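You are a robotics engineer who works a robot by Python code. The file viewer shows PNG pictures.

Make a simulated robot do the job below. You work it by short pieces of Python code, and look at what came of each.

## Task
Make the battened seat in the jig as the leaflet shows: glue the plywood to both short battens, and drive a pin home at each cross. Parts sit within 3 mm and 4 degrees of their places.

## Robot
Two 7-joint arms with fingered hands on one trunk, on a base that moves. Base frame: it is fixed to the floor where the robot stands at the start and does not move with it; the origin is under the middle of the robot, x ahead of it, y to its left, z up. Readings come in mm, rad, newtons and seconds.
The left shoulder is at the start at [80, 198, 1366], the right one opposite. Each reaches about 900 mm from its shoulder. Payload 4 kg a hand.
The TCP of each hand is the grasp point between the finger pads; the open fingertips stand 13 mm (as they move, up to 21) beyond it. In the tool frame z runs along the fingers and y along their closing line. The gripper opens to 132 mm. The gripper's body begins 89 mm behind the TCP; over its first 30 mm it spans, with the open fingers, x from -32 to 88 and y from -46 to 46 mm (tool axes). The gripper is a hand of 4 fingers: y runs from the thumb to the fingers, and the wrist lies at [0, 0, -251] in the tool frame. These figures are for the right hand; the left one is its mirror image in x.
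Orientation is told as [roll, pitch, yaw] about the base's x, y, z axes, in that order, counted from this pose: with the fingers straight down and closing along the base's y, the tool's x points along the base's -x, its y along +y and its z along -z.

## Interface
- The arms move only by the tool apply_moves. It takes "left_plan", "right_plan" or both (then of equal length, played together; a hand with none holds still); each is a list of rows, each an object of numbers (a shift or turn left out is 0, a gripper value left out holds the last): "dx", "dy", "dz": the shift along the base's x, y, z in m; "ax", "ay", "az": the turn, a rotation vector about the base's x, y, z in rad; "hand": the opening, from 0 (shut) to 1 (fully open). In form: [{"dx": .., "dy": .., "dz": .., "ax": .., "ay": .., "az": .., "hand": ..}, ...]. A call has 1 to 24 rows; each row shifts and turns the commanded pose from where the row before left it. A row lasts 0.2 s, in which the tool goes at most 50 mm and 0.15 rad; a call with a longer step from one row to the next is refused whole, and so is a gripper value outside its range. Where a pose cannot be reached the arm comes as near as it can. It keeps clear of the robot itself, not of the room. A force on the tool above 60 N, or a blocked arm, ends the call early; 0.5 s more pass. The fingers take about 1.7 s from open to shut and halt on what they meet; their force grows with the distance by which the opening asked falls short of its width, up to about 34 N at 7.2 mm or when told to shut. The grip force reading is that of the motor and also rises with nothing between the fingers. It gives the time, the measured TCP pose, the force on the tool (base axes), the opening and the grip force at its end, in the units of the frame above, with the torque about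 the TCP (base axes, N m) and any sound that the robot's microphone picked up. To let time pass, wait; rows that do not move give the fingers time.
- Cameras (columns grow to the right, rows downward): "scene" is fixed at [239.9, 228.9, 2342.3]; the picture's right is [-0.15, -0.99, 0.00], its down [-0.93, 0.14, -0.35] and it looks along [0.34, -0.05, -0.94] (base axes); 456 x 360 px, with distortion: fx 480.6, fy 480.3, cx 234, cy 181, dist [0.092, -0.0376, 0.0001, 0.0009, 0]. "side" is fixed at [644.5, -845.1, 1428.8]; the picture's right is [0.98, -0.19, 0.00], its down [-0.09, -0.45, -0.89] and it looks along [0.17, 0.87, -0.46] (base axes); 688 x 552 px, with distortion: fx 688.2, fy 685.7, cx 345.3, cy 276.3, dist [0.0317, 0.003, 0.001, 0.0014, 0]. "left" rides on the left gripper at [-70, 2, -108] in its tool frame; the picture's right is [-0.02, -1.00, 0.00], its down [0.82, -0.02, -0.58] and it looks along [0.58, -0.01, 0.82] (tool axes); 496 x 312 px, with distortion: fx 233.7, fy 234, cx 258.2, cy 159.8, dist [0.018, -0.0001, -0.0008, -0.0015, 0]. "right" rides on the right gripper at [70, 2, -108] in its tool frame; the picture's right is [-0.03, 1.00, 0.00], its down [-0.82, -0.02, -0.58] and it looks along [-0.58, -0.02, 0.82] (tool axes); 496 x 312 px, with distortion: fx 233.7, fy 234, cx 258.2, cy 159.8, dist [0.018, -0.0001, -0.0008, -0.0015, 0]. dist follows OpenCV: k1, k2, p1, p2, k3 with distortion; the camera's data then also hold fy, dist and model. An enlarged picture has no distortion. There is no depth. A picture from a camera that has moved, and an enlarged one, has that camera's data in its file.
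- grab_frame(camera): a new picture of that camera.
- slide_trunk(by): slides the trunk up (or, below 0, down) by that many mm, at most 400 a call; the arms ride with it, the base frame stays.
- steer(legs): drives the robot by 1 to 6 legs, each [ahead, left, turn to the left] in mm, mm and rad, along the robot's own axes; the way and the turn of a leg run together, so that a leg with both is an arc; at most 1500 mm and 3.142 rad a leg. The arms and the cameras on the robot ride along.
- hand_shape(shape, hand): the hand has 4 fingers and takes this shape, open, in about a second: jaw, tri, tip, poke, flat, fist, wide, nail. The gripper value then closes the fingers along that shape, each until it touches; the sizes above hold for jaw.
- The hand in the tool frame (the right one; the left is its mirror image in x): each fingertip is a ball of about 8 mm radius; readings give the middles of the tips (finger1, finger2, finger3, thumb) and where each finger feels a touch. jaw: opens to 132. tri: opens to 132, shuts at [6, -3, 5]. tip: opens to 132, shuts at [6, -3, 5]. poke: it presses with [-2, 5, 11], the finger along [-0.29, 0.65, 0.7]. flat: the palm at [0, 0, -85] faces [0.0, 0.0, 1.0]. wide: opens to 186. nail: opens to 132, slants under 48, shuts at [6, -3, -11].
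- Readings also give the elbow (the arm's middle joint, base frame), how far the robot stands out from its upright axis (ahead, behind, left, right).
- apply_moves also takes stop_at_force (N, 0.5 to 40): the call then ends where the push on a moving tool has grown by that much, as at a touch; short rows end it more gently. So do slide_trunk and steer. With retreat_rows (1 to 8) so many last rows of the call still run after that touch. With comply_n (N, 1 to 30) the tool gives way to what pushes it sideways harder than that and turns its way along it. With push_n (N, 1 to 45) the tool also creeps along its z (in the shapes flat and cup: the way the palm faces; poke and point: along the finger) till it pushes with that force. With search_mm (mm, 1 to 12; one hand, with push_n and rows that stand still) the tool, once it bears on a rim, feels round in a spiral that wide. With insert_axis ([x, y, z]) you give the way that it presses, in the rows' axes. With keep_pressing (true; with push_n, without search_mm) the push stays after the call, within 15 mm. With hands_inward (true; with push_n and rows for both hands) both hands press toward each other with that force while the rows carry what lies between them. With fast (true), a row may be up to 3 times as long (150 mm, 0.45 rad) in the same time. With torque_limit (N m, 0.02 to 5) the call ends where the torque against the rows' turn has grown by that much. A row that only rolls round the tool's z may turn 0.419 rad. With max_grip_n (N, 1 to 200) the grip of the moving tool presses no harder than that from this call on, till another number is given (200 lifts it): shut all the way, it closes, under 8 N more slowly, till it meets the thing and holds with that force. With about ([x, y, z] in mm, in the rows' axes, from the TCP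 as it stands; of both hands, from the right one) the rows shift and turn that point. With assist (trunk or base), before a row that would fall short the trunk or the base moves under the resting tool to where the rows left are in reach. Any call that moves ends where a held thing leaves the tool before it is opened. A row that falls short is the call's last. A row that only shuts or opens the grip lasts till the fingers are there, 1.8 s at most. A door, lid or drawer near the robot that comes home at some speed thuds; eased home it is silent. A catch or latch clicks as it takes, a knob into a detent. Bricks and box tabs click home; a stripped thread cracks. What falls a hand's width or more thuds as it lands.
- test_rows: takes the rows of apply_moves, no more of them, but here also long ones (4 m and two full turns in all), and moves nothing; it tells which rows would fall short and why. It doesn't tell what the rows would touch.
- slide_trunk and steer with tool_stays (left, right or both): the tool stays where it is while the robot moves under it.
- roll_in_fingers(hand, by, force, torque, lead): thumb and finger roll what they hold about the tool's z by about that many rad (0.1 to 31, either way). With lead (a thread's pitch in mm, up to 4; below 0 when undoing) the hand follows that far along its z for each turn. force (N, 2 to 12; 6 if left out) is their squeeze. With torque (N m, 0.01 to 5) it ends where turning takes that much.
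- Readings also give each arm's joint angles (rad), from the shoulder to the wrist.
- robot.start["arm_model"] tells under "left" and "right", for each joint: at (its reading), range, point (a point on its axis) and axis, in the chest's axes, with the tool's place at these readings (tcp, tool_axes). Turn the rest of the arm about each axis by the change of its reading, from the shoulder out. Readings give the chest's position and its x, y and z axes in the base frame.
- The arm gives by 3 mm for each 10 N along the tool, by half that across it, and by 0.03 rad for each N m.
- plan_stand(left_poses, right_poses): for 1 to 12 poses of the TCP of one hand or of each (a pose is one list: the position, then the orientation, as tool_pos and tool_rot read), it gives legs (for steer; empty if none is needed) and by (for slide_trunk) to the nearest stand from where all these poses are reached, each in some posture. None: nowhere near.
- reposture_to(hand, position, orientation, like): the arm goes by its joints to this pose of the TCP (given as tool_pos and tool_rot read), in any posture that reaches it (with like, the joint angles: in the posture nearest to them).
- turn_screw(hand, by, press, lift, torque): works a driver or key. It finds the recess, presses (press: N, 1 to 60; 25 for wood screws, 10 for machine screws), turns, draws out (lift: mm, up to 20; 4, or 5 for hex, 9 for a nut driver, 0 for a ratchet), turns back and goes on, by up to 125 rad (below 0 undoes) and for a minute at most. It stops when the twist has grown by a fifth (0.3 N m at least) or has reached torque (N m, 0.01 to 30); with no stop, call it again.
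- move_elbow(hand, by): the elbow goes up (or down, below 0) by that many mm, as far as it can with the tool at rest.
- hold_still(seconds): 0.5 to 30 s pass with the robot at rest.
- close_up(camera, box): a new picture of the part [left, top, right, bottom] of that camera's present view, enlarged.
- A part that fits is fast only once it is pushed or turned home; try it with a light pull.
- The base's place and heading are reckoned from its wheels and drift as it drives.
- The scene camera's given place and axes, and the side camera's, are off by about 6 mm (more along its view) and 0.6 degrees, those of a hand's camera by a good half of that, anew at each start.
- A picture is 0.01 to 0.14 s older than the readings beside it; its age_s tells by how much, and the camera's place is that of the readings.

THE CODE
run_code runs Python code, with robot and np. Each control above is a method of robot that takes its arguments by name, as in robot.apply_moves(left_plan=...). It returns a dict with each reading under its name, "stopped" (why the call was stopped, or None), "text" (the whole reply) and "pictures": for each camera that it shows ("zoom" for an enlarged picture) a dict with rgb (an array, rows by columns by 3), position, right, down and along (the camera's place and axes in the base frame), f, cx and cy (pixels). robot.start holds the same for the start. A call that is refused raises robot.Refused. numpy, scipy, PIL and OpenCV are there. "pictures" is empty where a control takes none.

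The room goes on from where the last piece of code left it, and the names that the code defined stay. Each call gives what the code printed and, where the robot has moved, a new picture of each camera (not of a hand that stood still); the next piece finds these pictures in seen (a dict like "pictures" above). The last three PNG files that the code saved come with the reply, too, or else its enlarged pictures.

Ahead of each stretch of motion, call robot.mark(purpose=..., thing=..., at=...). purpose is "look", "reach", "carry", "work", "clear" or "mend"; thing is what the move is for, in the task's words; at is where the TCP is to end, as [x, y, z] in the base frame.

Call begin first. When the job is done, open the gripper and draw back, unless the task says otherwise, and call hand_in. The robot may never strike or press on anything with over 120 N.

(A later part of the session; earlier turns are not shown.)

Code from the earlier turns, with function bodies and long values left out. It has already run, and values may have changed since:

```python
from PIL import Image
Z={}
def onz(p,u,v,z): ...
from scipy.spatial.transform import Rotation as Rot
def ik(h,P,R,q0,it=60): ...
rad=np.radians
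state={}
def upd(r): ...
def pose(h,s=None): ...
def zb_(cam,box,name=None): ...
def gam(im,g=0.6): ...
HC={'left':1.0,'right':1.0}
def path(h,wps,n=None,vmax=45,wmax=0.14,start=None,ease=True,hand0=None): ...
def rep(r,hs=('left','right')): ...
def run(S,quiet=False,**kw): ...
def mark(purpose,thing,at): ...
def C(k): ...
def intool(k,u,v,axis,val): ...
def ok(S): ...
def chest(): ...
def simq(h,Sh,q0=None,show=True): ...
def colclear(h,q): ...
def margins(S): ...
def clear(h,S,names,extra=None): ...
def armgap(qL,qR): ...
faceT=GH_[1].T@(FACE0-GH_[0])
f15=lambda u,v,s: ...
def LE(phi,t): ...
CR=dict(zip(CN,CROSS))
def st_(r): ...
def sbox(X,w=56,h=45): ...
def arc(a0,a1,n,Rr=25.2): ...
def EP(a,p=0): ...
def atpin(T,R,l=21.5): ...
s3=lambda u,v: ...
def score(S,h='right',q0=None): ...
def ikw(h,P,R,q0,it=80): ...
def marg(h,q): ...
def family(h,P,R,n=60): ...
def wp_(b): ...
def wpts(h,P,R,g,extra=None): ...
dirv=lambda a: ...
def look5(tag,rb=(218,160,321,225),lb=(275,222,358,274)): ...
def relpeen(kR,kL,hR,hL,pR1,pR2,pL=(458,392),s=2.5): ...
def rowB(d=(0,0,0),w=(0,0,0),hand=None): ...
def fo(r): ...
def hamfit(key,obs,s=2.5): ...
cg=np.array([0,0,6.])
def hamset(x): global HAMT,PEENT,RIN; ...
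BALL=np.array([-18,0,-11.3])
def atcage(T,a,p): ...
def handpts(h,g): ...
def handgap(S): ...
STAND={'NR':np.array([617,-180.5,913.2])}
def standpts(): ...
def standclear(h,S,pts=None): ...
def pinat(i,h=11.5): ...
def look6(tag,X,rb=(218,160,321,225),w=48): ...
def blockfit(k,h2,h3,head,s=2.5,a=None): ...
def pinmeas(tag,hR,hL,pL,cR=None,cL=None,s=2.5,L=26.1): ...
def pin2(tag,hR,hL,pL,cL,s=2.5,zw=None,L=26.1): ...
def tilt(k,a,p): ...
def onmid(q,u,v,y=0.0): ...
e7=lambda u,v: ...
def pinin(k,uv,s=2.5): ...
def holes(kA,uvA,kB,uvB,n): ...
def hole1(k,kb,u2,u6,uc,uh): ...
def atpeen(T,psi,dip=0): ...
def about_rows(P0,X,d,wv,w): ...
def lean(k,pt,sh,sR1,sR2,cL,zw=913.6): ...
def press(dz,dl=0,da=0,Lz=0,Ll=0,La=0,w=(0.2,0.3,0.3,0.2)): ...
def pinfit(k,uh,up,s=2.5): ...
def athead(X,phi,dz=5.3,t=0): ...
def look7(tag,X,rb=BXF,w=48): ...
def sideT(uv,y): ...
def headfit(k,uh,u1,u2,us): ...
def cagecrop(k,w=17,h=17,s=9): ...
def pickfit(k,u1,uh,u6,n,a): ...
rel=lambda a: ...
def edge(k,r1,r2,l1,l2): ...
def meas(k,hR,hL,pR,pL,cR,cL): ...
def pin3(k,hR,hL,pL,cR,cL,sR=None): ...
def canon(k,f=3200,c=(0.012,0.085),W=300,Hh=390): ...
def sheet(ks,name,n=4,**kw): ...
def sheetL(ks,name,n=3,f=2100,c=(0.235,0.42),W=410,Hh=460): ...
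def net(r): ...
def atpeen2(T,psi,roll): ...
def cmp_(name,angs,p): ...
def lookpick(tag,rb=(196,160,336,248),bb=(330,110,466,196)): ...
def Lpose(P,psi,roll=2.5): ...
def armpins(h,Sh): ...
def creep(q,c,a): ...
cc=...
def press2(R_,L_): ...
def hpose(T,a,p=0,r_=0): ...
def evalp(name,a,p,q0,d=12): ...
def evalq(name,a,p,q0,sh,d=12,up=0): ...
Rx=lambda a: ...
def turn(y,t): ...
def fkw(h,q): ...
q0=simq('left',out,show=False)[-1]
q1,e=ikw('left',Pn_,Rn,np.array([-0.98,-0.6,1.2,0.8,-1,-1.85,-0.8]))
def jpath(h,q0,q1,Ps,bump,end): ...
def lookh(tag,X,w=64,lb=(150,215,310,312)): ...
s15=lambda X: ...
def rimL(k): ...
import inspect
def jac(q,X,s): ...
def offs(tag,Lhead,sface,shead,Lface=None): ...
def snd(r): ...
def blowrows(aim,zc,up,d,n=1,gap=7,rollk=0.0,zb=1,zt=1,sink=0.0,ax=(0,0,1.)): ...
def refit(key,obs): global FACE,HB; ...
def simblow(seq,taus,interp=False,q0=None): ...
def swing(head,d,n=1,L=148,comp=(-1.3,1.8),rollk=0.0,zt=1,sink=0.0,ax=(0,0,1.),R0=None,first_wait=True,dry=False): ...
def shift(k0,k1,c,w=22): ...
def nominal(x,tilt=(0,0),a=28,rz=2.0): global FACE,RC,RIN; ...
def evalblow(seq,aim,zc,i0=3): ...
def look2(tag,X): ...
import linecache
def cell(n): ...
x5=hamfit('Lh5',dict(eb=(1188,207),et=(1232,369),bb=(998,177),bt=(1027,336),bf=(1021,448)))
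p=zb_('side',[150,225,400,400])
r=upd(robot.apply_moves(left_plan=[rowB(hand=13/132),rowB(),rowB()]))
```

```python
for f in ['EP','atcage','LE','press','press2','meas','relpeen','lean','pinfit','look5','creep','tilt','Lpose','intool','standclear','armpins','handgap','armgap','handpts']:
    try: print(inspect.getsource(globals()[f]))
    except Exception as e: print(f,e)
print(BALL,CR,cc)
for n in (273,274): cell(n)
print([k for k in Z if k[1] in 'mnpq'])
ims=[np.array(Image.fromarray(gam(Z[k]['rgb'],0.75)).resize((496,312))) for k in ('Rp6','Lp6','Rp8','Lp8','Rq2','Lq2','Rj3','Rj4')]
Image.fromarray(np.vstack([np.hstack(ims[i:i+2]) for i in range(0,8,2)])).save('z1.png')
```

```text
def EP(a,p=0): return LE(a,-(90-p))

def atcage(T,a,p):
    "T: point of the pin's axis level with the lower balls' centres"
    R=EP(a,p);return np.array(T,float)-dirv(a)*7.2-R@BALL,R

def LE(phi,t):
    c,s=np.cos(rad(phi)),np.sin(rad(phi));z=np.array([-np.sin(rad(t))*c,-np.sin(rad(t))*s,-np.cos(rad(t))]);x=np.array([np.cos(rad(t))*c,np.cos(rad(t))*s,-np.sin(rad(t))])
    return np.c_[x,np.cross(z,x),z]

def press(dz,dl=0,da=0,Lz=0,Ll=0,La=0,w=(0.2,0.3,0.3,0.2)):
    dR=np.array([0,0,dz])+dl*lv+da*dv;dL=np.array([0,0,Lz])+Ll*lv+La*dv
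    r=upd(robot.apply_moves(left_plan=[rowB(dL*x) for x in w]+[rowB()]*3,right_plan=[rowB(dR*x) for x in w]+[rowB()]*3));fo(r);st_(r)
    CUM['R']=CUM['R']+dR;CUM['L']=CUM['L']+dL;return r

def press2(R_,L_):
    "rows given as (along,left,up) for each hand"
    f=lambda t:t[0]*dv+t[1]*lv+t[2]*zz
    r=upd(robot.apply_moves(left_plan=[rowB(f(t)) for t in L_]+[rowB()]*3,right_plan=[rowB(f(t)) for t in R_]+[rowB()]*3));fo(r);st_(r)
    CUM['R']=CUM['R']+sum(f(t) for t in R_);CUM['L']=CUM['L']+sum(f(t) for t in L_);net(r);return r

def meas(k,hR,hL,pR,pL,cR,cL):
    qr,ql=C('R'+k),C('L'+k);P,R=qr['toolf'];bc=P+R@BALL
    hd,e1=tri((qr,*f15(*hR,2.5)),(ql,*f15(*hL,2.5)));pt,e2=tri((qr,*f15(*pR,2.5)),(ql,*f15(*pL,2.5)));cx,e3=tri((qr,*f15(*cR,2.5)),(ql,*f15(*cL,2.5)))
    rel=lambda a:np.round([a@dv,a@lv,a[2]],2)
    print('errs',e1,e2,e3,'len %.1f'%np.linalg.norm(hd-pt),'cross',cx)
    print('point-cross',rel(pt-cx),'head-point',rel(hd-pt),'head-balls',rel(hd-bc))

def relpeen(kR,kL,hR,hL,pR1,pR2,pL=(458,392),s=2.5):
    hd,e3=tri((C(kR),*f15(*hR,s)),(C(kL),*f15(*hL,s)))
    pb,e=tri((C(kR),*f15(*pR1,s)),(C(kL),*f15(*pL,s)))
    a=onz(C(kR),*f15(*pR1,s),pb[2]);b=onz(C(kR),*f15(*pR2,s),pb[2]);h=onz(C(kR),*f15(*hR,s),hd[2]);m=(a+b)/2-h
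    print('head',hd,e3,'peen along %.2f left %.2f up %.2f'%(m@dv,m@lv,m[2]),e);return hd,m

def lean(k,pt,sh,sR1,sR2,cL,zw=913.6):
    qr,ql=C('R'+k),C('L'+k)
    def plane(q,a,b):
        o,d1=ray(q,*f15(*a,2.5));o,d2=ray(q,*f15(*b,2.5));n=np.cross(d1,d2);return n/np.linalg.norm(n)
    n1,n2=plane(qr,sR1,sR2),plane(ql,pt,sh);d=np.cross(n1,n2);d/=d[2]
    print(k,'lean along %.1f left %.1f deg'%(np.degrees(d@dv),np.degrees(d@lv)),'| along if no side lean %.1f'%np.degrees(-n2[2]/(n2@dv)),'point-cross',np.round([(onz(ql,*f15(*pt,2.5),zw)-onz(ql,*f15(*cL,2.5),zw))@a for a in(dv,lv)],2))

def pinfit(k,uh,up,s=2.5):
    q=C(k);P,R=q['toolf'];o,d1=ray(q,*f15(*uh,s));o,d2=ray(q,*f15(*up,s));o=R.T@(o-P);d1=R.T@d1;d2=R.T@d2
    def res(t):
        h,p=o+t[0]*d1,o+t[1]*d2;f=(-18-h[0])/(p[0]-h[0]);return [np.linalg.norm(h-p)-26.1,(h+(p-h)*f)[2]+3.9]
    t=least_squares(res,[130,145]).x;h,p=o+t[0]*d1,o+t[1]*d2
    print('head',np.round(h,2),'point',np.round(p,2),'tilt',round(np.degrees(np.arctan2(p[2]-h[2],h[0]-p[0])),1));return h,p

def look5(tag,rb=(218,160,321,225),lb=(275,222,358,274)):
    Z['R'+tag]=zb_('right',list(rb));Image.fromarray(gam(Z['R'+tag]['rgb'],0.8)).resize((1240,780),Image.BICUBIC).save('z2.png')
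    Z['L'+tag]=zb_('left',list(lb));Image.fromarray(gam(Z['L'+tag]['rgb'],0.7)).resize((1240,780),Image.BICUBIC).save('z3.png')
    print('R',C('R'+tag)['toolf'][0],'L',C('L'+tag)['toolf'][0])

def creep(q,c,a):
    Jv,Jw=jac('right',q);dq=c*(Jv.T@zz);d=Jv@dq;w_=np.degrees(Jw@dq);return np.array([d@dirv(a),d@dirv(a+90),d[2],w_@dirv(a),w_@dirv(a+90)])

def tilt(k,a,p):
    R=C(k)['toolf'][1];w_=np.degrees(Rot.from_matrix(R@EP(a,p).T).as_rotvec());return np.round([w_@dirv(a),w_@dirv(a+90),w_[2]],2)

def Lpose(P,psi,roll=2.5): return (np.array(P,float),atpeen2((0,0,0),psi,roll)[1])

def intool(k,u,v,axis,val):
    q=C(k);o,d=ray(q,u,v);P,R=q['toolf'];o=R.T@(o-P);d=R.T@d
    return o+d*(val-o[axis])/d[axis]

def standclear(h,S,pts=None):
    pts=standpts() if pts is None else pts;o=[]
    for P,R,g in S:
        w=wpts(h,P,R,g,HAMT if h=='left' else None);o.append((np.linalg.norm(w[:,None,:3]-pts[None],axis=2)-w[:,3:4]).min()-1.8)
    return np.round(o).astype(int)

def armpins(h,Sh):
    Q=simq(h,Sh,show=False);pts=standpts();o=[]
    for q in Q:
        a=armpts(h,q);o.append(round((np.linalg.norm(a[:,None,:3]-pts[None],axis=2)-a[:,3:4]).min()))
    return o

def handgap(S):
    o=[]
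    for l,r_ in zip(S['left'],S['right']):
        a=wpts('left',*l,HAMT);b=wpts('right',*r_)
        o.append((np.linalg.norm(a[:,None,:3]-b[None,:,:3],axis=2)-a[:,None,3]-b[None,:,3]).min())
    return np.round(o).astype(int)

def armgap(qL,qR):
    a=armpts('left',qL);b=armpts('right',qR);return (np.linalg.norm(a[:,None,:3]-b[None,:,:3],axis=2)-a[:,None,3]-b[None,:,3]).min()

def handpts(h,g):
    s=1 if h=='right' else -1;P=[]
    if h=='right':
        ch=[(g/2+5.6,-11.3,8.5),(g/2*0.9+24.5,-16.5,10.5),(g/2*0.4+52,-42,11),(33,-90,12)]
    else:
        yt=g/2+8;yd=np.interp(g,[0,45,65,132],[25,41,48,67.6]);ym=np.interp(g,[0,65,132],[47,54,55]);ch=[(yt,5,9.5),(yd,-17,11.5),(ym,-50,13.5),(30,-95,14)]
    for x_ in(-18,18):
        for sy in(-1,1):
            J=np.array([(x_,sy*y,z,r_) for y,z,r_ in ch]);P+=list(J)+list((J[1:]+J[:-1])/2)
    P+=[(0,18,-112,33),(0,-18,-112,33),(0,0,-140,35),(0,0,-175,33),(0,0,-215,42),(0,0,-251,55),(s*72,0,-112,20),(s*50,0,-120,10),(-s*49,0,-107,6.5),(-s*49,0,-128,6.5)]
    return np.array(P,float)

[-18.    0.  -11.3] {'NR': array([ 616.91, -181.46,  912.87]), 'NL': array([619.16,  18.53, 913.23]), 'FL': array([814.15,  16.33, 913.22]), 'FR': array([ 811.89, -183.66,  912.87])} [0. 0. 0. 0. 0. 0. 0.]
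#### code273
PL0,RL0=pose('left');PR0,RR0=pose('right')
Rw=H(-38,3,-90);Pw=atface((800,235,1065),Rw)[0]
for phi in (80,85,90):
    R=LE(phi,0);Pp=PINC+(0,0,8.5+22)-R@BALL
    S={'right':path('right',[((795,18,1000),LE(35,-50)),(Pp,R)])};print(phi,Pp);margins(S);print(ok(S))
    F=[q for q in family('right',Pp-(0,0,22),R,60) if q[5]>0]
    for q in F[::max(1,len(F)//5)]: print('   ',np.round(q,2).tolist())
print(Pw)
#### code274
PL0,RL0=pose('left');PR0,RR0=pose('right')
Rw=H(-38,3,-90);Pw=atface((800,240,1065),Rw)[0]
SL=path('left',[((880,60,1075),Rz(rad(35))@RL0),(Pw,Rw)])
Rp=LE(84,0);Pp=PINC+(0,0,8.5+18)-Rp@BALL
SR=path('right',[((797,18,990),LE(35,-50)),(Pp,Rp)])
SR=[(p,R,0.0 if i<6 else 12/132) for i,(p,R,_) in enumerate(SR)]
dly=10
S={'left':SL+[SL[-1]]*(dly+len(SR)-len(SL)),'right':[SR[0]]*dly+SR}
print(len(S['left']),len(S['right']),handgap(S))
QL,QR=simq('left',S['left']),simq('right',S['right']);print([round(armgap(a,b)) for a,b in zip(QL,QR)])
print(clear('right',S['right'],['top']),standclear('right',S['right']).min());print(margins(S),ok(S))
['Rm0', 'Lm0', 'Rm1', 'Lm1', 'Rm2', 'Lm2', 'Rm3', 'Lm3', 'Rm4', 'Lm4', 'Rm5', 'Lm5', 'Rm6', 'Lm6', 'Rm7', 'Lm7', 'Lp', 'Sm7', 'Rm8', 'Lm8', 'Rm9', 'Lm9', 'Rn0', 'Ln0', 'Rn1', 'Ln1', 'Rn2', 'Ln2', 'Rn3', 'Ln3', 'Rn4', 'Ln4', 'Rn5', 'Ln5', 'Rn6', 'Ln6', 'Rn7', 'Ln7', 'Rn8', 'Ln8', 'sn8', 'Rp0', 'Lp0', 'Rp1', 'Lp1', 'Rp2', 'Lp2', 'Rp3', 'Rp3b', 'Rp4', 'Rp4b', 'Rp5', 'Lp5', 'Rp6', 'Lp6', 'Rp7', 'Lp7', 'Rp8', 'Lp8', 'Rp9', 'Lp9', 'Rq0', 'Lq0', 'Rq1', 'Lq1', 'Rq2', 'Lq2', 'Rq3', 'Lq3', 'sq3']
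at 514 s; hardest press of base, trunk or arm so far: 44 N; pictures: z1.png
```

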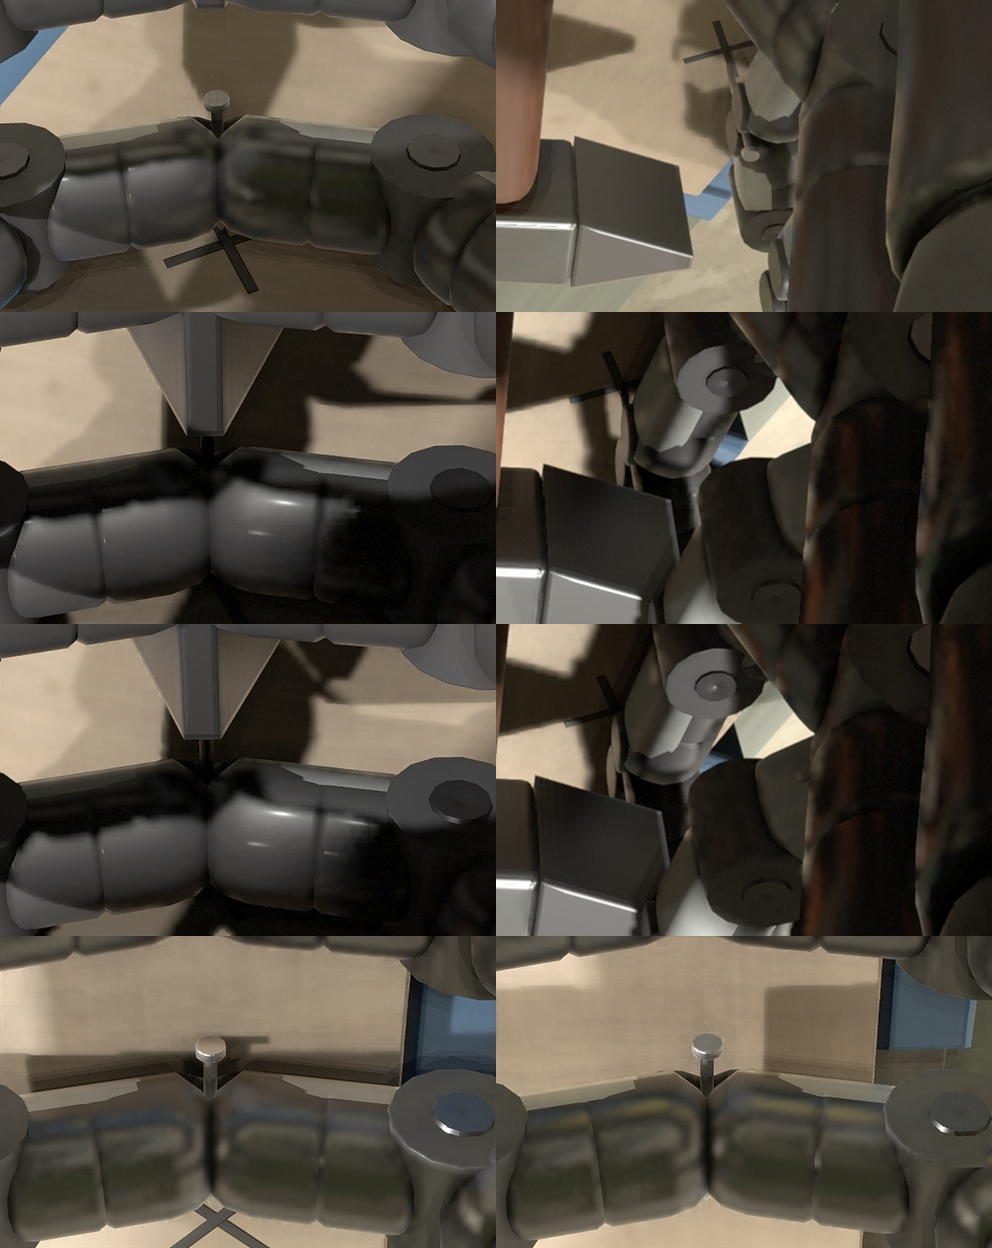

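```python
pinfit('Ro4',(541,242),(544,580));pinfit('Rp6',(541,245),(553,580))
print('q0',np.round(q0,2),'q1',np.round(q1,2),state['left_joint angles'],state['right_joint angles'])
hamset(x5);FACE=cg+x5[3:]+RIN@(faceT-cg);HB=HAMT[HAMT[:,0]<90];print(PEENT)
qs=C('sh5');cx=onz(qs,*f15(541,638,1.5),913.2);tp=onz(qs,*f15(543,636,1.5),913.4);hdp=onz(qs,*f15(806,686,1.5),915.0)
off=np.array([616.2,-180.3,913.2])-cx;tp+=off;hdp+=off;print(cx,tp,hdp,np.linalg.norm(hdp-tp));PAZ=np.degrees(np.arctan2(*(hdp-tp)[[1,0]]));print(PAZ)
PINC=hdp-dirv(PAZ)*8.0;PINC[2]=913.2
def ikc(h,P,R,q0,it=120):
    Cp_,Cr_=chest();return ik(h,Cr_.T@(np.array(P,float)-Cp_),Cr_.T@R,np.array(q0,float),it)
for t in (0,):
    Rp=LE(PAZ,t);Pp=PINC+(0,0,8.5+18)-Rp@BALL
    for W in ([((690,-470,1005),EP(-30,25)),((655,-310,1005),EP(-40,62)),(Pp+(2,-8,22),EP(PAZ+1,86)),(Pp,Rp)],):
        SR=path('right',W);Q=simq('right',SR);print(len(SR),[round(colclear('right',q)) for q in Q]);print(np.round(Q[::3],2));print(ok({'right':SR}))
```

```text
head [-9.32 -0.09 -4.02] point [-35.41  -0.61  -3.65] tilt 0.8
head [-9.48 -0.09 -4.09] point [-35.57  -0.08  -3.51] tilt 1.3
q0 [-0.26 -0.57  1.44  1.07  1.09 -2.58  1.71] q1 [-0.98 -0.64  1.21  0.83 -0.99 -1.85 -0.78] [-0.979, -0.522, 0.787, 1.368, -1.045, -1.857, -0.716] [0.288, -0.414, 0.805, 1.15, 2.126, 0.255, -0.665]
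[104.69 -51.11  14.24]
[ 615.68 -182.22  913.2 ] [ 616.37 -180.38  913.4 ] [ 633.66 -200.06  915.  ] 26.245028397635817
-48.71095643235716
right end [-0.3, 0.1, 1.15, 0.45, 2.42, 2.1, -1.13] min [-0.33, -0.66, 0.8, 0.45, 2.1, 0.26, -1.27] max [0.29, 0.1, 1.49, 1.14, 2.42, 2.13, -0.67] err 0.001
14 [46, 31, 9, 12, 28, 41, 48, 52, 55, 61, 72, 84, 93, 97]
[[ 0.29 -0.41  0.8   1.14  2.12  0.26 -0.67]
 [ 0.01 -0.66  1.22  1.14  2.2   0.87 -1.  ]
 [-0.22 -0.56  1.44  0.97  2.12  1.57 -1.19]
 [-0.31 -0.23  1.47  0.63  2.13  2.04 -1.27]
 [-0.31  0.07  1.2   0.46  2.37  2.12 -1.15]]
True
at 514 s; hardest press of base, trunk or arm so far: 44 N; pictures: scene, side
```

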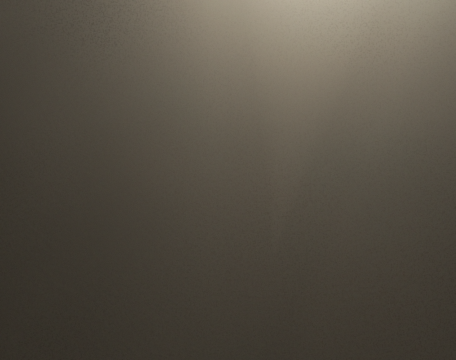

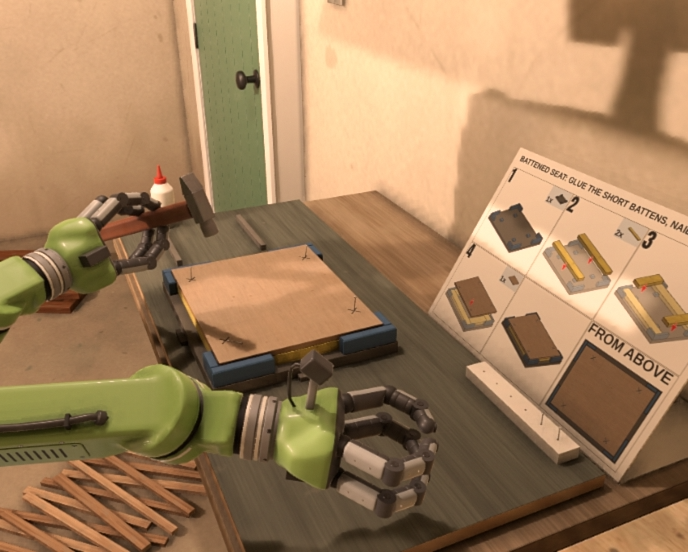

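```python
NRpos=STAND.pop('NR')
qL=np.array(state['left_joint angles']);qR=np.array(state['right_joint angles'])
Rp=LE(PAZ,0);Pp=PINC+(0,0,8.5+18)-Rp@BALL
WR=[((722,-470,1000),EP(-29,22)),((690,-330,1005),EP(-38,55)),(Pp+(8,-14,26),EP(PAZ+1,84)),(Pp,Rp)]
SR=path('right',WR);QR=simq('right',SR);print(len(SR),[round(colclear('right',q)) for q in QR])
for Pw_,ps in (((700,20,1010),30),((680,30,1010),40),((720,0,1010),25)):
    Pw,Rw=Lpose(Pw_,ps);qw,e=ikc('left',Pw,Rw,q0);print(np.round(qw,2),round(e,3),round(colclear('left',qw)))
    W=jpath('left',qL,qw,[(590,-70,1078),(620,-45,1082),(645,-20,1080),(665,0,1065),(685,12,1040)],[0,0,0,0,0,0.3,0],(Pw,Rw))
    SL=path('left',W);dly=max(0,len(SL)-len(SR)+4);n=max(len(SL),dly+len(SR))
    S={'left':SL+[SL[-1]]*(n-len(SL)),'right':[SR[0]]*dly+SR+[SR[-1]]*(n-dly-len(SR))}
    QL,QR=simq('left',S['left']),simq('right',S['right'],show=False)
    print(n,len(SL),'hands',handgap(S)[-8:],'arms',[round(armgap(a,b)) for a,b in zip(QL,QR)][-8:],'col',min(round(colclear('left',q)) for q in QL),'pins',standclear('left',SL).min(),{k:v.min() for k,v in clear('left',SL,['top','leaf','bottle'],HAMT).items()})
```

```text
right end [-0.3, 0.1, 1.13, 0.48, 2.41, 2.12, -1.14] min [-0.32, -0.51, 0.8, 0.48, 2.1, 0.26, -1.25] max [0.29, 0.1, 1.38, 1.14, 2.41, 2.13, -0.67] err 0.0
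14 [46, 36, 24, 19, 29, 39, 46, 54, 62, 70, 79, 88, 94, 97]
[-0.01  0.42  0.9   0.55  1.03 -2.48  1.43] 0.0 163
left end [-0.01, 0.41, 1.01, 0.4, 0.95, -2.38, 1.36] min [-0.98, -0.53, 0.79, 0.4, -1.05, -2.52, -0.72] max [-0.01, 0.41, 1.19, 1.45, 0.95, -1.85, 1.36] err 0.001
29 25 hands [141 131 123 112  99  88  86  88] arms [172, 160, 151, 142, 133, 131, 136, 142] col 73 pins 79 {'top': np.int64(53), 'leaf': np.int64(212), 'bottle': np.int64(209)}
[ 0.01  0.29  1.05  0.56  1.05 -2.5   1.61] 0.0 143
left end [0.01, 0.27, 1.14, 0.44, 0.99, -2.42, 1.54] min [-0.98, -0.53, 0.79, 0.44, -1.05, -2.52, -0.72] max [0.01, 0.27, 1.19, 1.45, 0.99, -1.85, 1.54] err 0.001
30 26 hands [157 152 146 134 118 108 105 107] arms [176, 166, 159, 153, 143, 140, 145, 148] col 73 pins 68 {'top': np.int64(49), 'leaf': np.int64(217), 'bottle': np.int64(205)}
[-0.05  0.56  0.75  0.53  0.98 -2.43  1.34] 0.0 181
left end [-0.05, 0.55, 0.88, 0.36, 0.9, -2.32, 1.26] min [-0.98, -0.53, 0.79, 0.36, -1.05, -2.51, -0.72] max [-0.05, 0.55, 1.19, 1.46, 0.9, -1.85, 1.26] err 0.001
29 25 hands [135 117 108 101  86  77  78  82] arms [170, 153, 138, 126, 116, 114, 121, 127] col 72 pins 69 {'top': np.int64(54), 'leaf': np.int64(202), 'bottle': np.int64(227)}
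at 514 s; hardest press of base, trunk or arm so far: 44 N; pictures: none, as the robot has not moved
```

```python
Pw,Rw=Lpose((668,15,1005),35);qw,e=ikc('left',Pw,Rw,q0)
W=jpath('left',qL,qw,[(585,-72,1078),(610,-50,1082),(630,-28,1080),(648,-8,1065),(660,6,1038)],[0,0,0,0,0,0.3,0],(Pw,Rw))
SL=path('left',W);dly=max(0,len(SL)-len(SR)+2);n=max(len(SL),dly+len(SR))
S={'left':SL+[SL[-1]]*(n-len(SL)),'right':[SR[0]]*dly+SR+[SR[-1]]*(n-dly-len(SR))}
QL,QR=simq('left',S['left']),simq('right',S['right'],show=False)
hg=handgap(S);ag=[round(armgap(a,b)) for a,b in zip(QL,QR)];print(n,hg,ag,standclear('left',SL).min(),standclear('right',SR).min(),clear('right',SR,['top'])['top'])
if hg.min()>50 and min(ag)>60 and margins(S) and ok(S):
    mark('mend','pin knocked out at the near right cross: hammer aside, right hand over the pin',Pp)
    r=run(S);st_(r)
    Z['Rt1']=zb_('right',[200,120,315,192]);Image.fromarray(gam(Z['Rt1']['rgb'],0.7)).resize((1240,780),Image.BICUBIC).save('z2.png')
    Z['st1']=zb_('side',sbox(PINC+(0,0,12),64,51));Image.fromarray(gam(Z['st1']['rgb'],0.7)).resize((1032,828),Image.BICUBIC).save('z3.png');print(C('Rt1')['toolf'][0])
```

```text
left end [-0.02, 0.21, 1.18, 0.47, 1.0, -2.44, 1.5] min [-0.98, -0.53, 0.79, 0.47, -1.05, -2.57, -0.72] max [-0.02, 0.21, 1.27, 1.46, 1.0, -1.85, 1.5] err 0.001
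28 [177 172 165 162 165 172 178 187 201 217 234 248 264 268 259 235 202 172 154 136 123 101  86  80  77  75  72  74] [80, 78, 77, 82, 93, 109, 124, 143, 164, 185, 199, 209, 219, 223, 228, 233, 237, 219, 188, 162, 143, 130, 123, 122, 123, 125, 130, 131] 57 111 [209 198 183 173 148 129 117 105  92  79  63  47  30  18]
left end [-0.02, 0.21, 1.18, 0.47, 1.0, -2.44, 1.5] min [-0.98, -0.53, 0.79, 0.47, -1.05, -2.57, -0.72] max [-0.02, 0.21, 1.27, 1.46, 1.0, -1.85, 1.5] err 0.001
  column clearance 72
right end [-0.3, 0.1, 1.13, 0.48, 2.41, 2.12, -1.14] min [-0.32, -0.51, 0.8, 0.48, 2.1, 0.26, -1.25] max [0.29, 0.1, 1.38, 1.14, 2.41, 2.13, -0.67] err 0.0
  column clearance 19
t 520.9 stopped None
left [ 667.18   13.97 1007.9 ] rpy [ -3.61  -1.55 -59.68] F [ 0.2  -0.46 -3.  ] T [-0.17, -0.11, -0.02] gap 19.8 grip 31.5 q [-0.024, 0.185, 1.251, 0.415, 0.983, -2.417, 1.494]
right [ 638.52 -206.81  927.3 ] rpy [  0.17   0.23 131.12] F [-0.27  0.17  0.7 ] T [0.02, -0.01, 0.01] gap 12.2 grip 0.0 q [-0.309, 0.077, 1.127, 0.522, 2.4, 2.136, -1.148]
  > left_touch: [[-19.5, 12.8, 5.2], [18.5, 10.4, 4.5], [19.3, -12.7, 5.1], [-17.6, -10.9, 3.9]]
  > left joints allow a turn about the tool's z of: [4.887, -1.571]
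  > right joints allow a turn about the tool's z of: [4.363, -1.92]
  > hardest press of base, trunk or arm so far: 44 N
  > stops so far: 3
520.9 gap 12.2 grip 0.0 [[17.4, 14.5, -10.7], [-17.7, 14.0, -10.6], [-18.3, -14.0, -11.1], [18.5, -13.4, -9.8]] None
[ 639.09 -205.85  928.  ]
at 521 s; hardest press of base, trunk or arm so far: 44 N; pictures: scene, right, left, side, z2.png, z3.png
```

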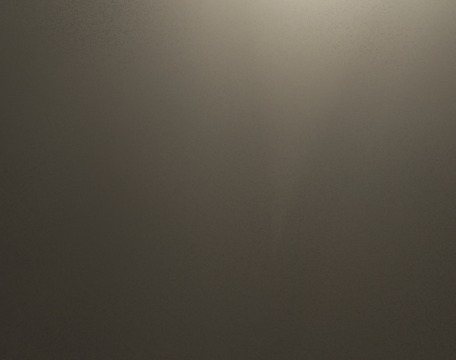

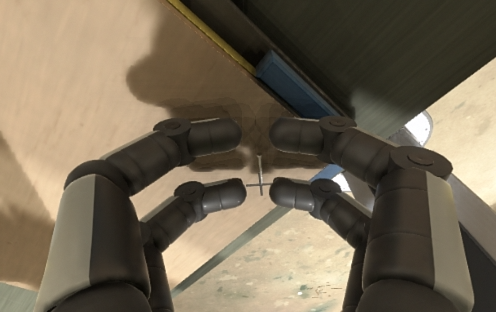

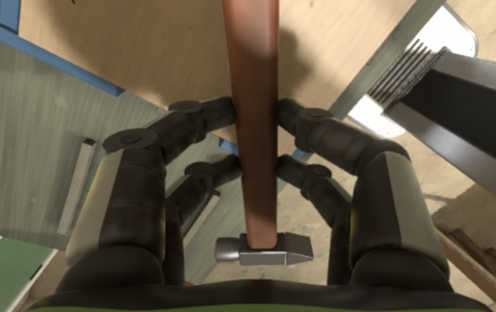

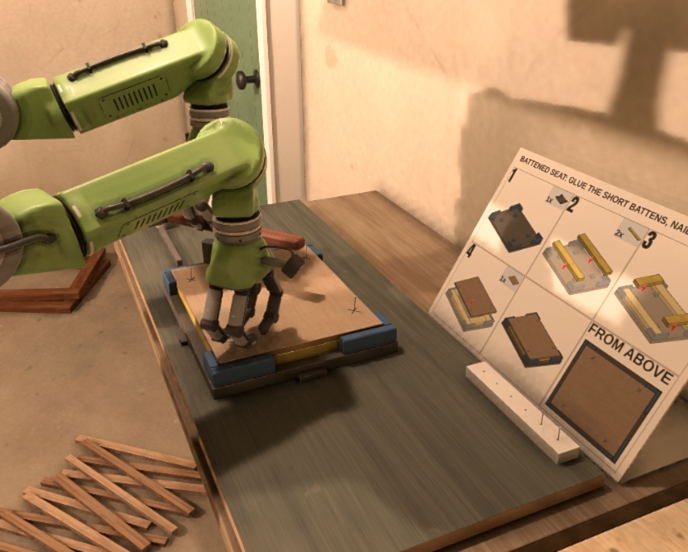

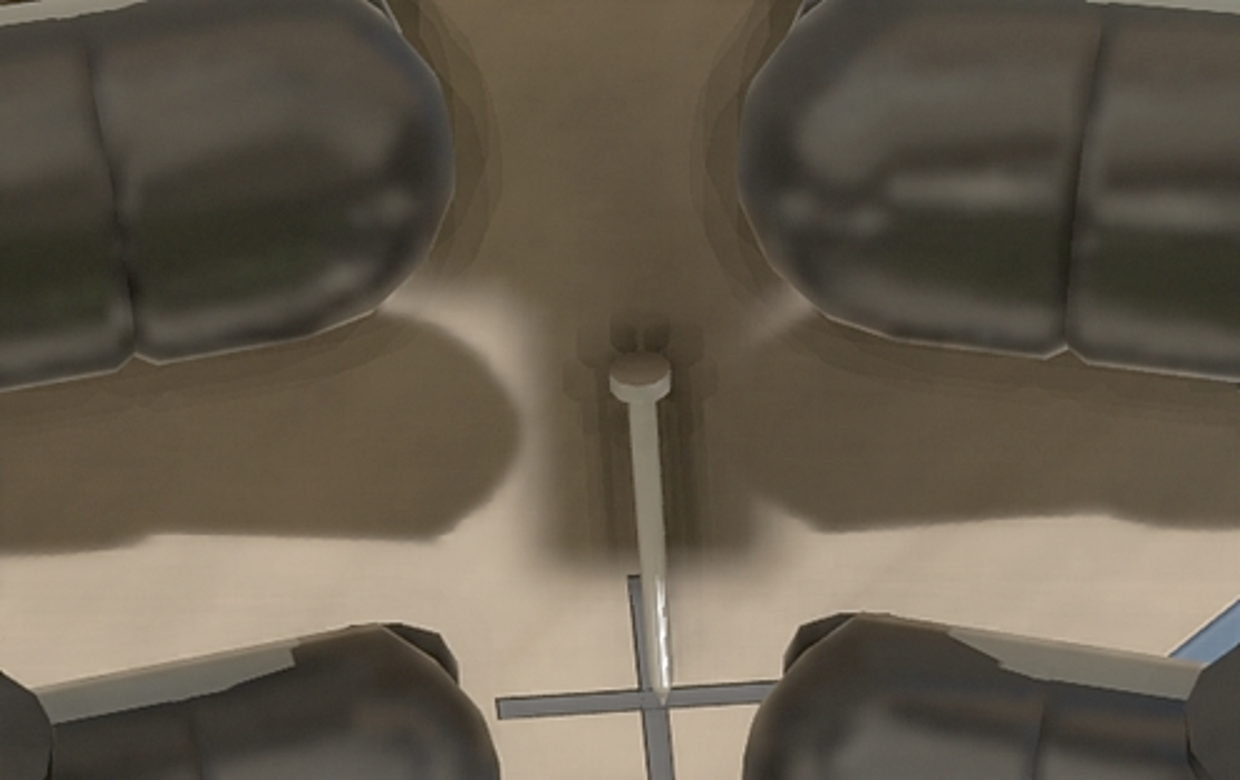

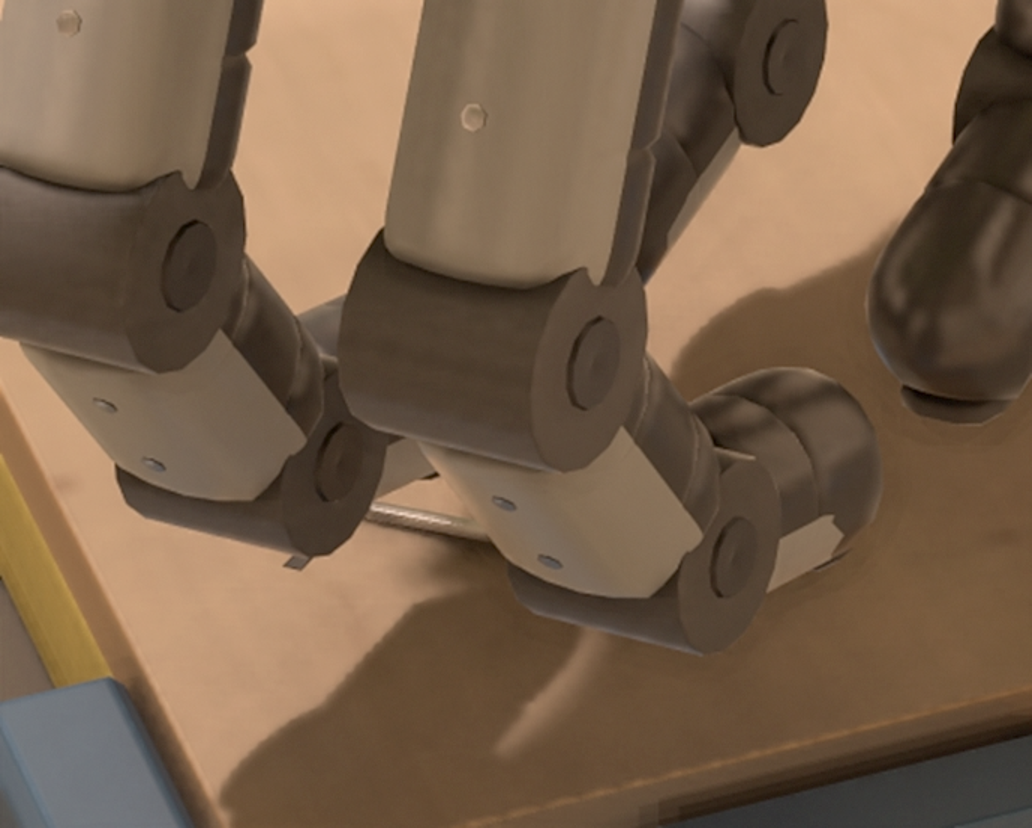

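```python
qr=C('Rt1');P,R=qr['toolf']
for zw in (912.2,912.9,913.6):
    a=onz(qr,*f15(640,368,2.5),zw+1.8);b=onz(qr,*f15(665,706,2.5),zw+0.2);print(zw,np.round(R.T@(a-P),2),np.round(R.T@(b-P),2),'len %.2f'%np.linalg.norm(a-b),'az %.1f'%np.degrees(np.arctan2(*(a-b)[[1,0]])),onz(qr,*f15(655,700,2.5),zw))
# the same for the pick-up that worked before
q=C('Rj1');P_,R_=q['toolf'];a=onz(q,*f15(564,400,2.5),915.0);b=onz(q,*f15(690,704,2.5),913.95);print('before',np.round(R_.T@(a-P_),2),np.round(R_.T@(b-P_),2),np.linalg.norm(a-b),C('Rj2')['toolf'][0]-P_,C('Rj3')['toolf'][0]-P_)
print(np.degrees(np.arctan2(R[1,0],R[0,0])),R)
ims=[np.array(Image.fromarray(gam(Z[k]['rgb'],0.7)).resize((620,390))) for k in ('Rj1','Rj2')]
Image.fromarray(np.hstack(ims)).save('z1.png')
```

```text
912.2 [-8.57  1.23 13.97] [-35.46   2.24  15.45] len 26.94 az -46.7 [ 614.81 -180.53  912.2 ]
912.9 [-8.11  1.23 13.27] [-34.84   2.24  14.76] len 26.80 az -46.7 [ 615.21 -180.99  912.9 ]
913.6 [-7.64  1.24 12.57] [-34.23   2.24  14.06] len 26.65 az -46.7 [ 615.61 -181.44  913.6 ]
before [-10.12  -3.16  13.17] [-34.23   3.82  14.2 ] 25.12620965486787 [ -2.32  -0.91 -16.4 ] [ -2.59  -1.16 -16.19]
-48.896132915942104 [[ 0.66 -0.75  0.  ]
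 [-0.75 -0.66 -0.  ]
 [ 0.    0.   -1.  ]]
at 521 s; hardest press of base, trunk or arm so far: 44 N; pictures: z1.png
```

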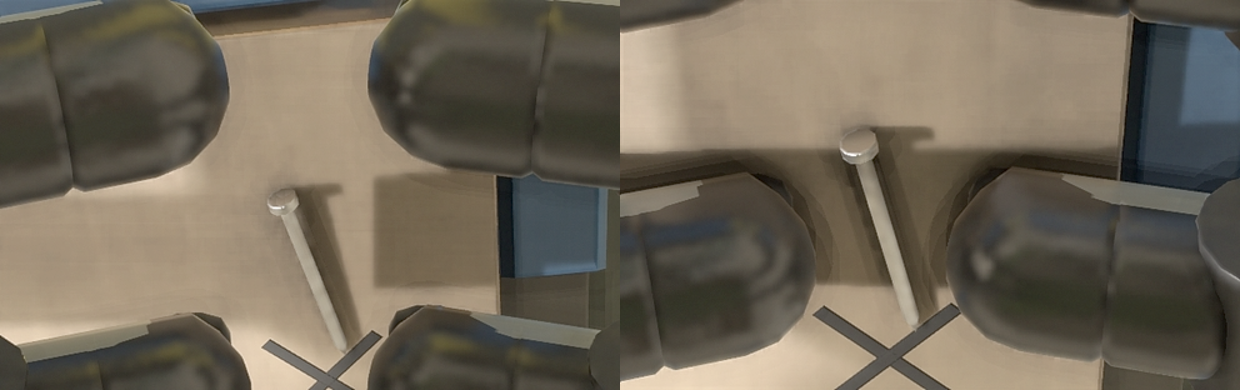

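```python
P0,R0=C('Rt1')['toolf'];Xb=P0+R0@BALL
d=R0@np.array([1.8,1.5,15.0])
mark('mend','toppled pin: pinch it off the plywood',P0+d+(0,0,-1.3))
rows=about_rows(P0,Xb,d,(0,0,rad(2)),[0.15,0.33,0.3,0.16,0.06])
r=upd(robot.apply_moves(right_plan=rows));print(r['stopped'],r['right_contact_force'])
r=upd(robot.apply_moves(right_plan=[rowB()]*4,push_n=3));rep(r,('right',));st_(r)
Z['Rt2']=zb_('right',[215,150,317,214]);Image.fromarray(gam(Z['Rt2']['rgb'],0.7)).resize((1240,780),Image.BICUBIC).save('z2.png');print(C('Rt2')['toolf'][0]-P0)
```

```text
None [-0.6, 0.3, -0.3]
t 523.3 stopped None
right [ 641.19 -209.32  910.8 ] rpy [  0.     0.   133.07] F [0.27 0.24 3.9 ] T [0.01, -0.01, 0.0] gap 12.8 grip 0.0 q [-0.302, 0.089, 1.077, 0.524, 2.435, 2.082, -1.159]
  > left_mean force: [0.28, -0.01, -3.21]
  > left_touch: [[-19.3, 13.2, 4.8], [17.9, 11.2, 3.4], [19.1, -13.4, 5.9], [-17.5, -10.6, 3.8]]
  > right_mean force: [-0.04, 0.08, 1.13]
  > right_touch: [[18.3, 13.8, -2.9], [-17.4, 13.5, -3.2], [-17.4, -14.1, -3.2], [18.1, -14.0, -2.4]]
  > right joints allow a turn about the tool's z of: [4.363, -1.92]
  > hardest press of base, trunk or arm so far: 44 N
  > stops so far: 3
523.3 gap 12.8 grip 0.0 [[17.4, 14.5, -10.7], [-17.7, 14.0, -10.6], [-18.3, -14.0, -11.1], [19.4, -14.0, -11.4]] [[18.3, 13.8, -2.9], [-17.4, 13.5, -3.2], [-17.4, -14.1, -3.2], [18.1, -14.0, -2.4]]
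[  1.92  -2.62 -16.98]
at 523 s; hardest press of base, trunk or arm so far: 44 N; pictures: scene, right, side, z2.png
```

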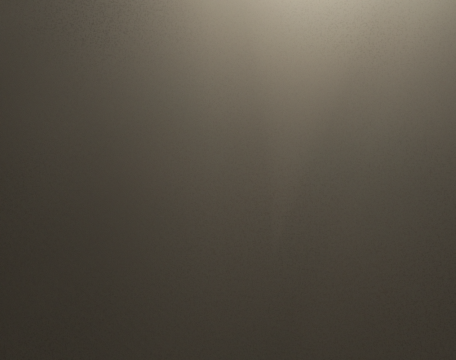

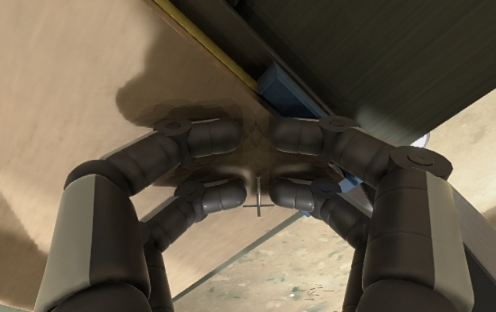

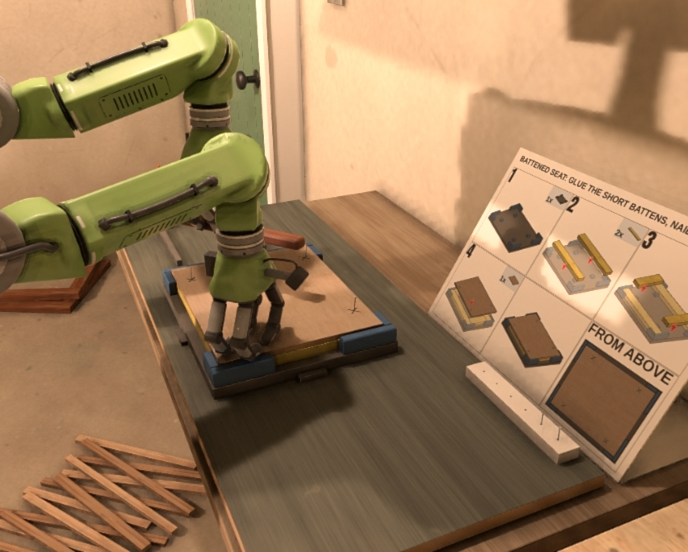

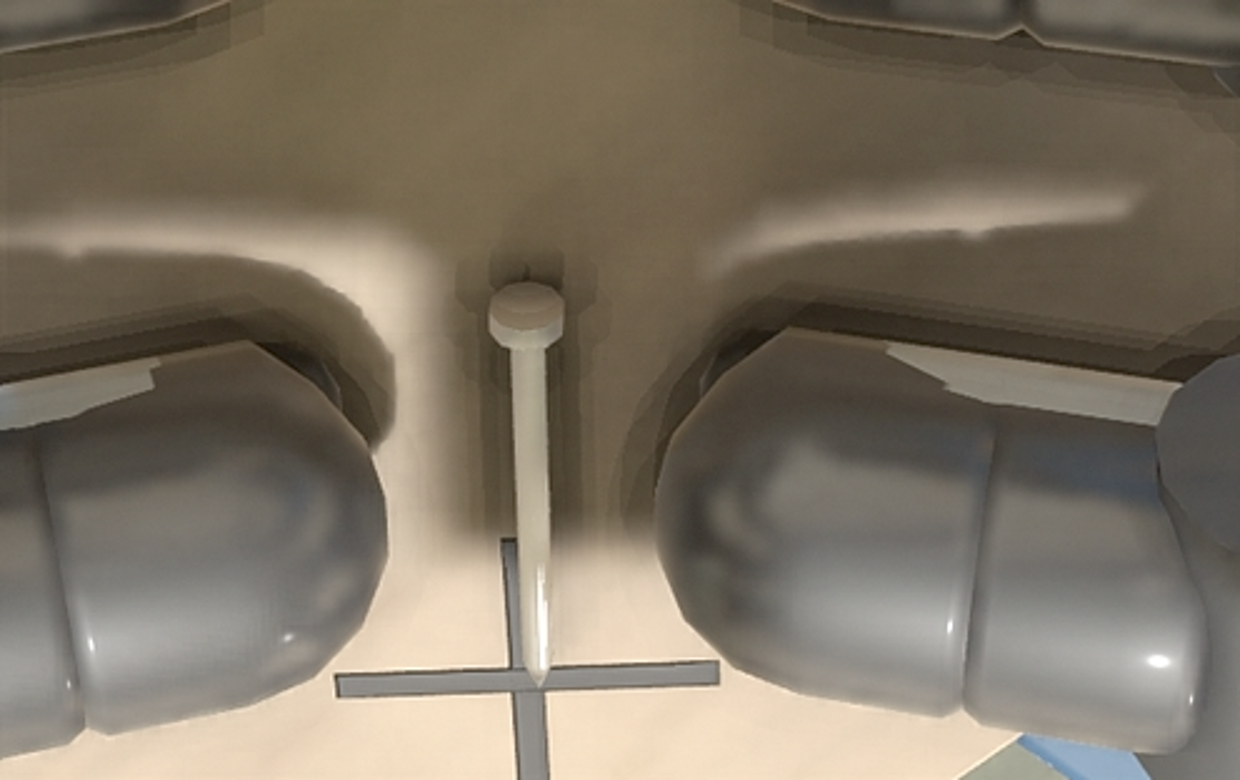

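```python
hT_=intool('Rt2',*f15(526,305,2.5),2,-4.6);pT_=intool('Rt2',*f15(541,687,2.5),2,-3.0);print(hT_,pT_,np.linalg.norm(hT_-pT_))
print('before',intool('Rj2',*f15(478,283,2.5),2,-4.6))
if -11.5<hT_[0]<-9.0:
    r=upd(robot.apply_moves(right_plan=[rowB(hand=0.0),rowB(),rowB()],max_grip_n=5.6,push_n=3));HC['right']=0;st_(r);print(r.get('right_mean force'))
    Z['Rt3']=zb_('right',[215,150,317,214]);Image.fromarray(gam(Z['Rt3']['rgb'],0.7)).resize((1240,780),Image.BICUBIC).save('z2.png')
```

```text
[-10.19   0.42  -4.6 ] [-36.64   0.54  -3.  ] 26.494909545123008
before [-8.85 -1.73 -4.6 ]
524.4 gap 0.2 grip 5.7 [[17.9, 5.7, -11.2], [-17.7, 6.2, -11.4], [-17.9, -6.0, -10.9], [18.2, -7.1, -11.3]] None
[-0.12, 0.14, 3.31]
at 524 s; hardest press of base, trunk or arm so far: 44 N; pictures: scene, right, side, z2.png
```

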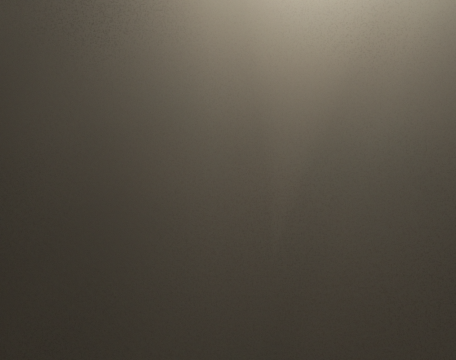

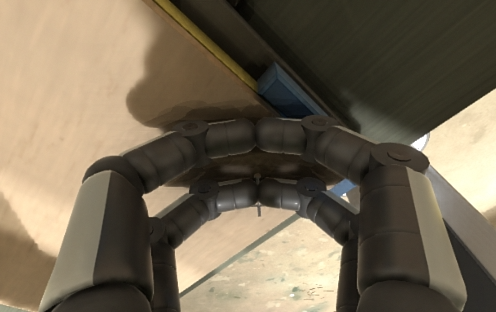

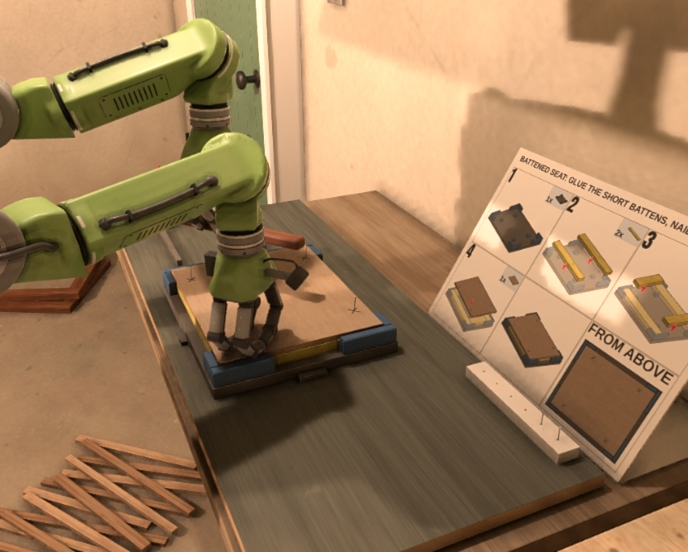

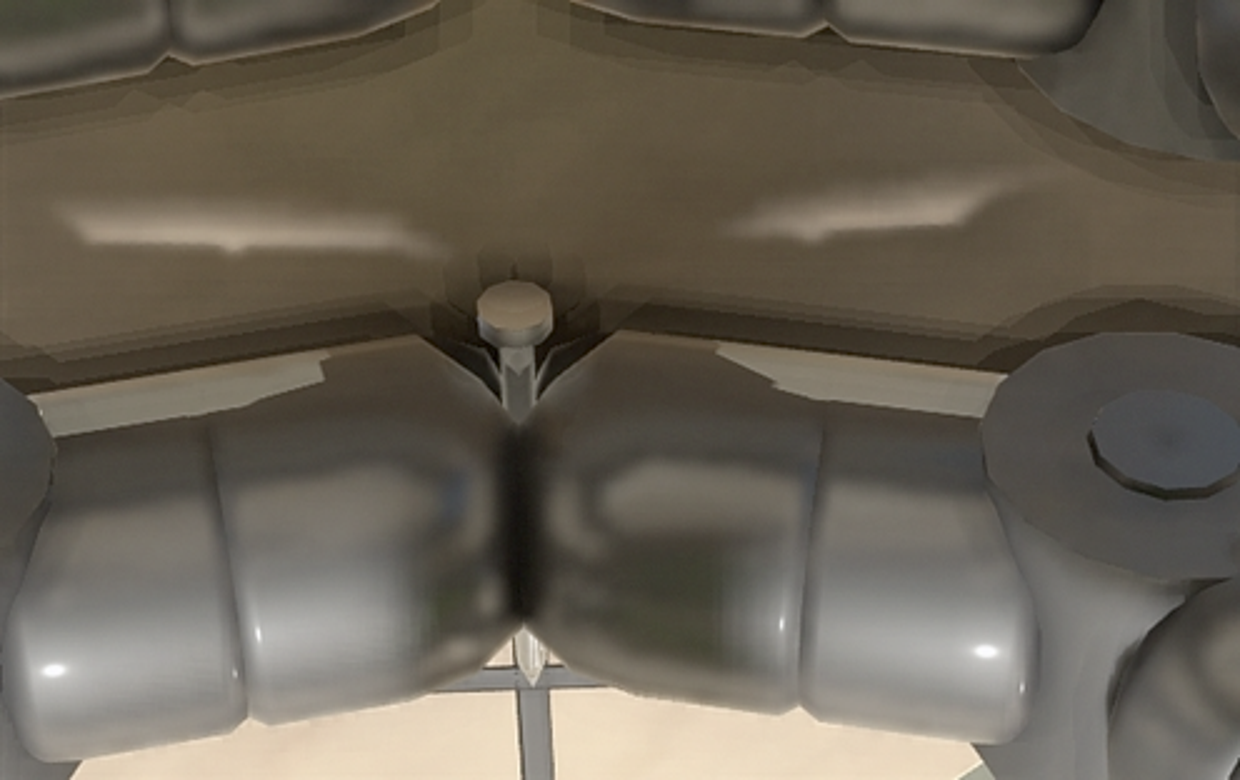

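```python
mark('mend','toppled pin: lift it and stand it on its cross again',pose('right')[0]+(0,0,15))
r=upd(robot.apply_moves(right_plan=[rowB((0,0,z)) for z in (2.5,5,5,3)]));st_(r)
Z['Rt4']=zb_('right',[215,150,317,214]);Image.fromarray(gam(Z['Rt4']['rgb'],0.7)).resize((1240,780),Image.BICUBIC).save('z2.png')
Z['Lt4']=zb_('left',[240,215,356,288]);Image.fromarray(gam(Z['Lt4']['rgb'],0.8)).resize((1240,780),Image.BICUBIC).save('z3.png')
```

```text
525.7 gap 0.2 grip 5.0 [[18.1, 4.6, -10.5], [-17.7, 6.2, -11.4], [-17.9, -6.0, -10.9], [18.2, -7.1, -11.3]] [None, [-18.2, -0.5, -5.4], [-18.1, -0.2, -4.4], None]
at 526 s; hardest press of base, trunk or arm so far: 44 N; pictures: scene, right, side, z2.png, z3.png
```

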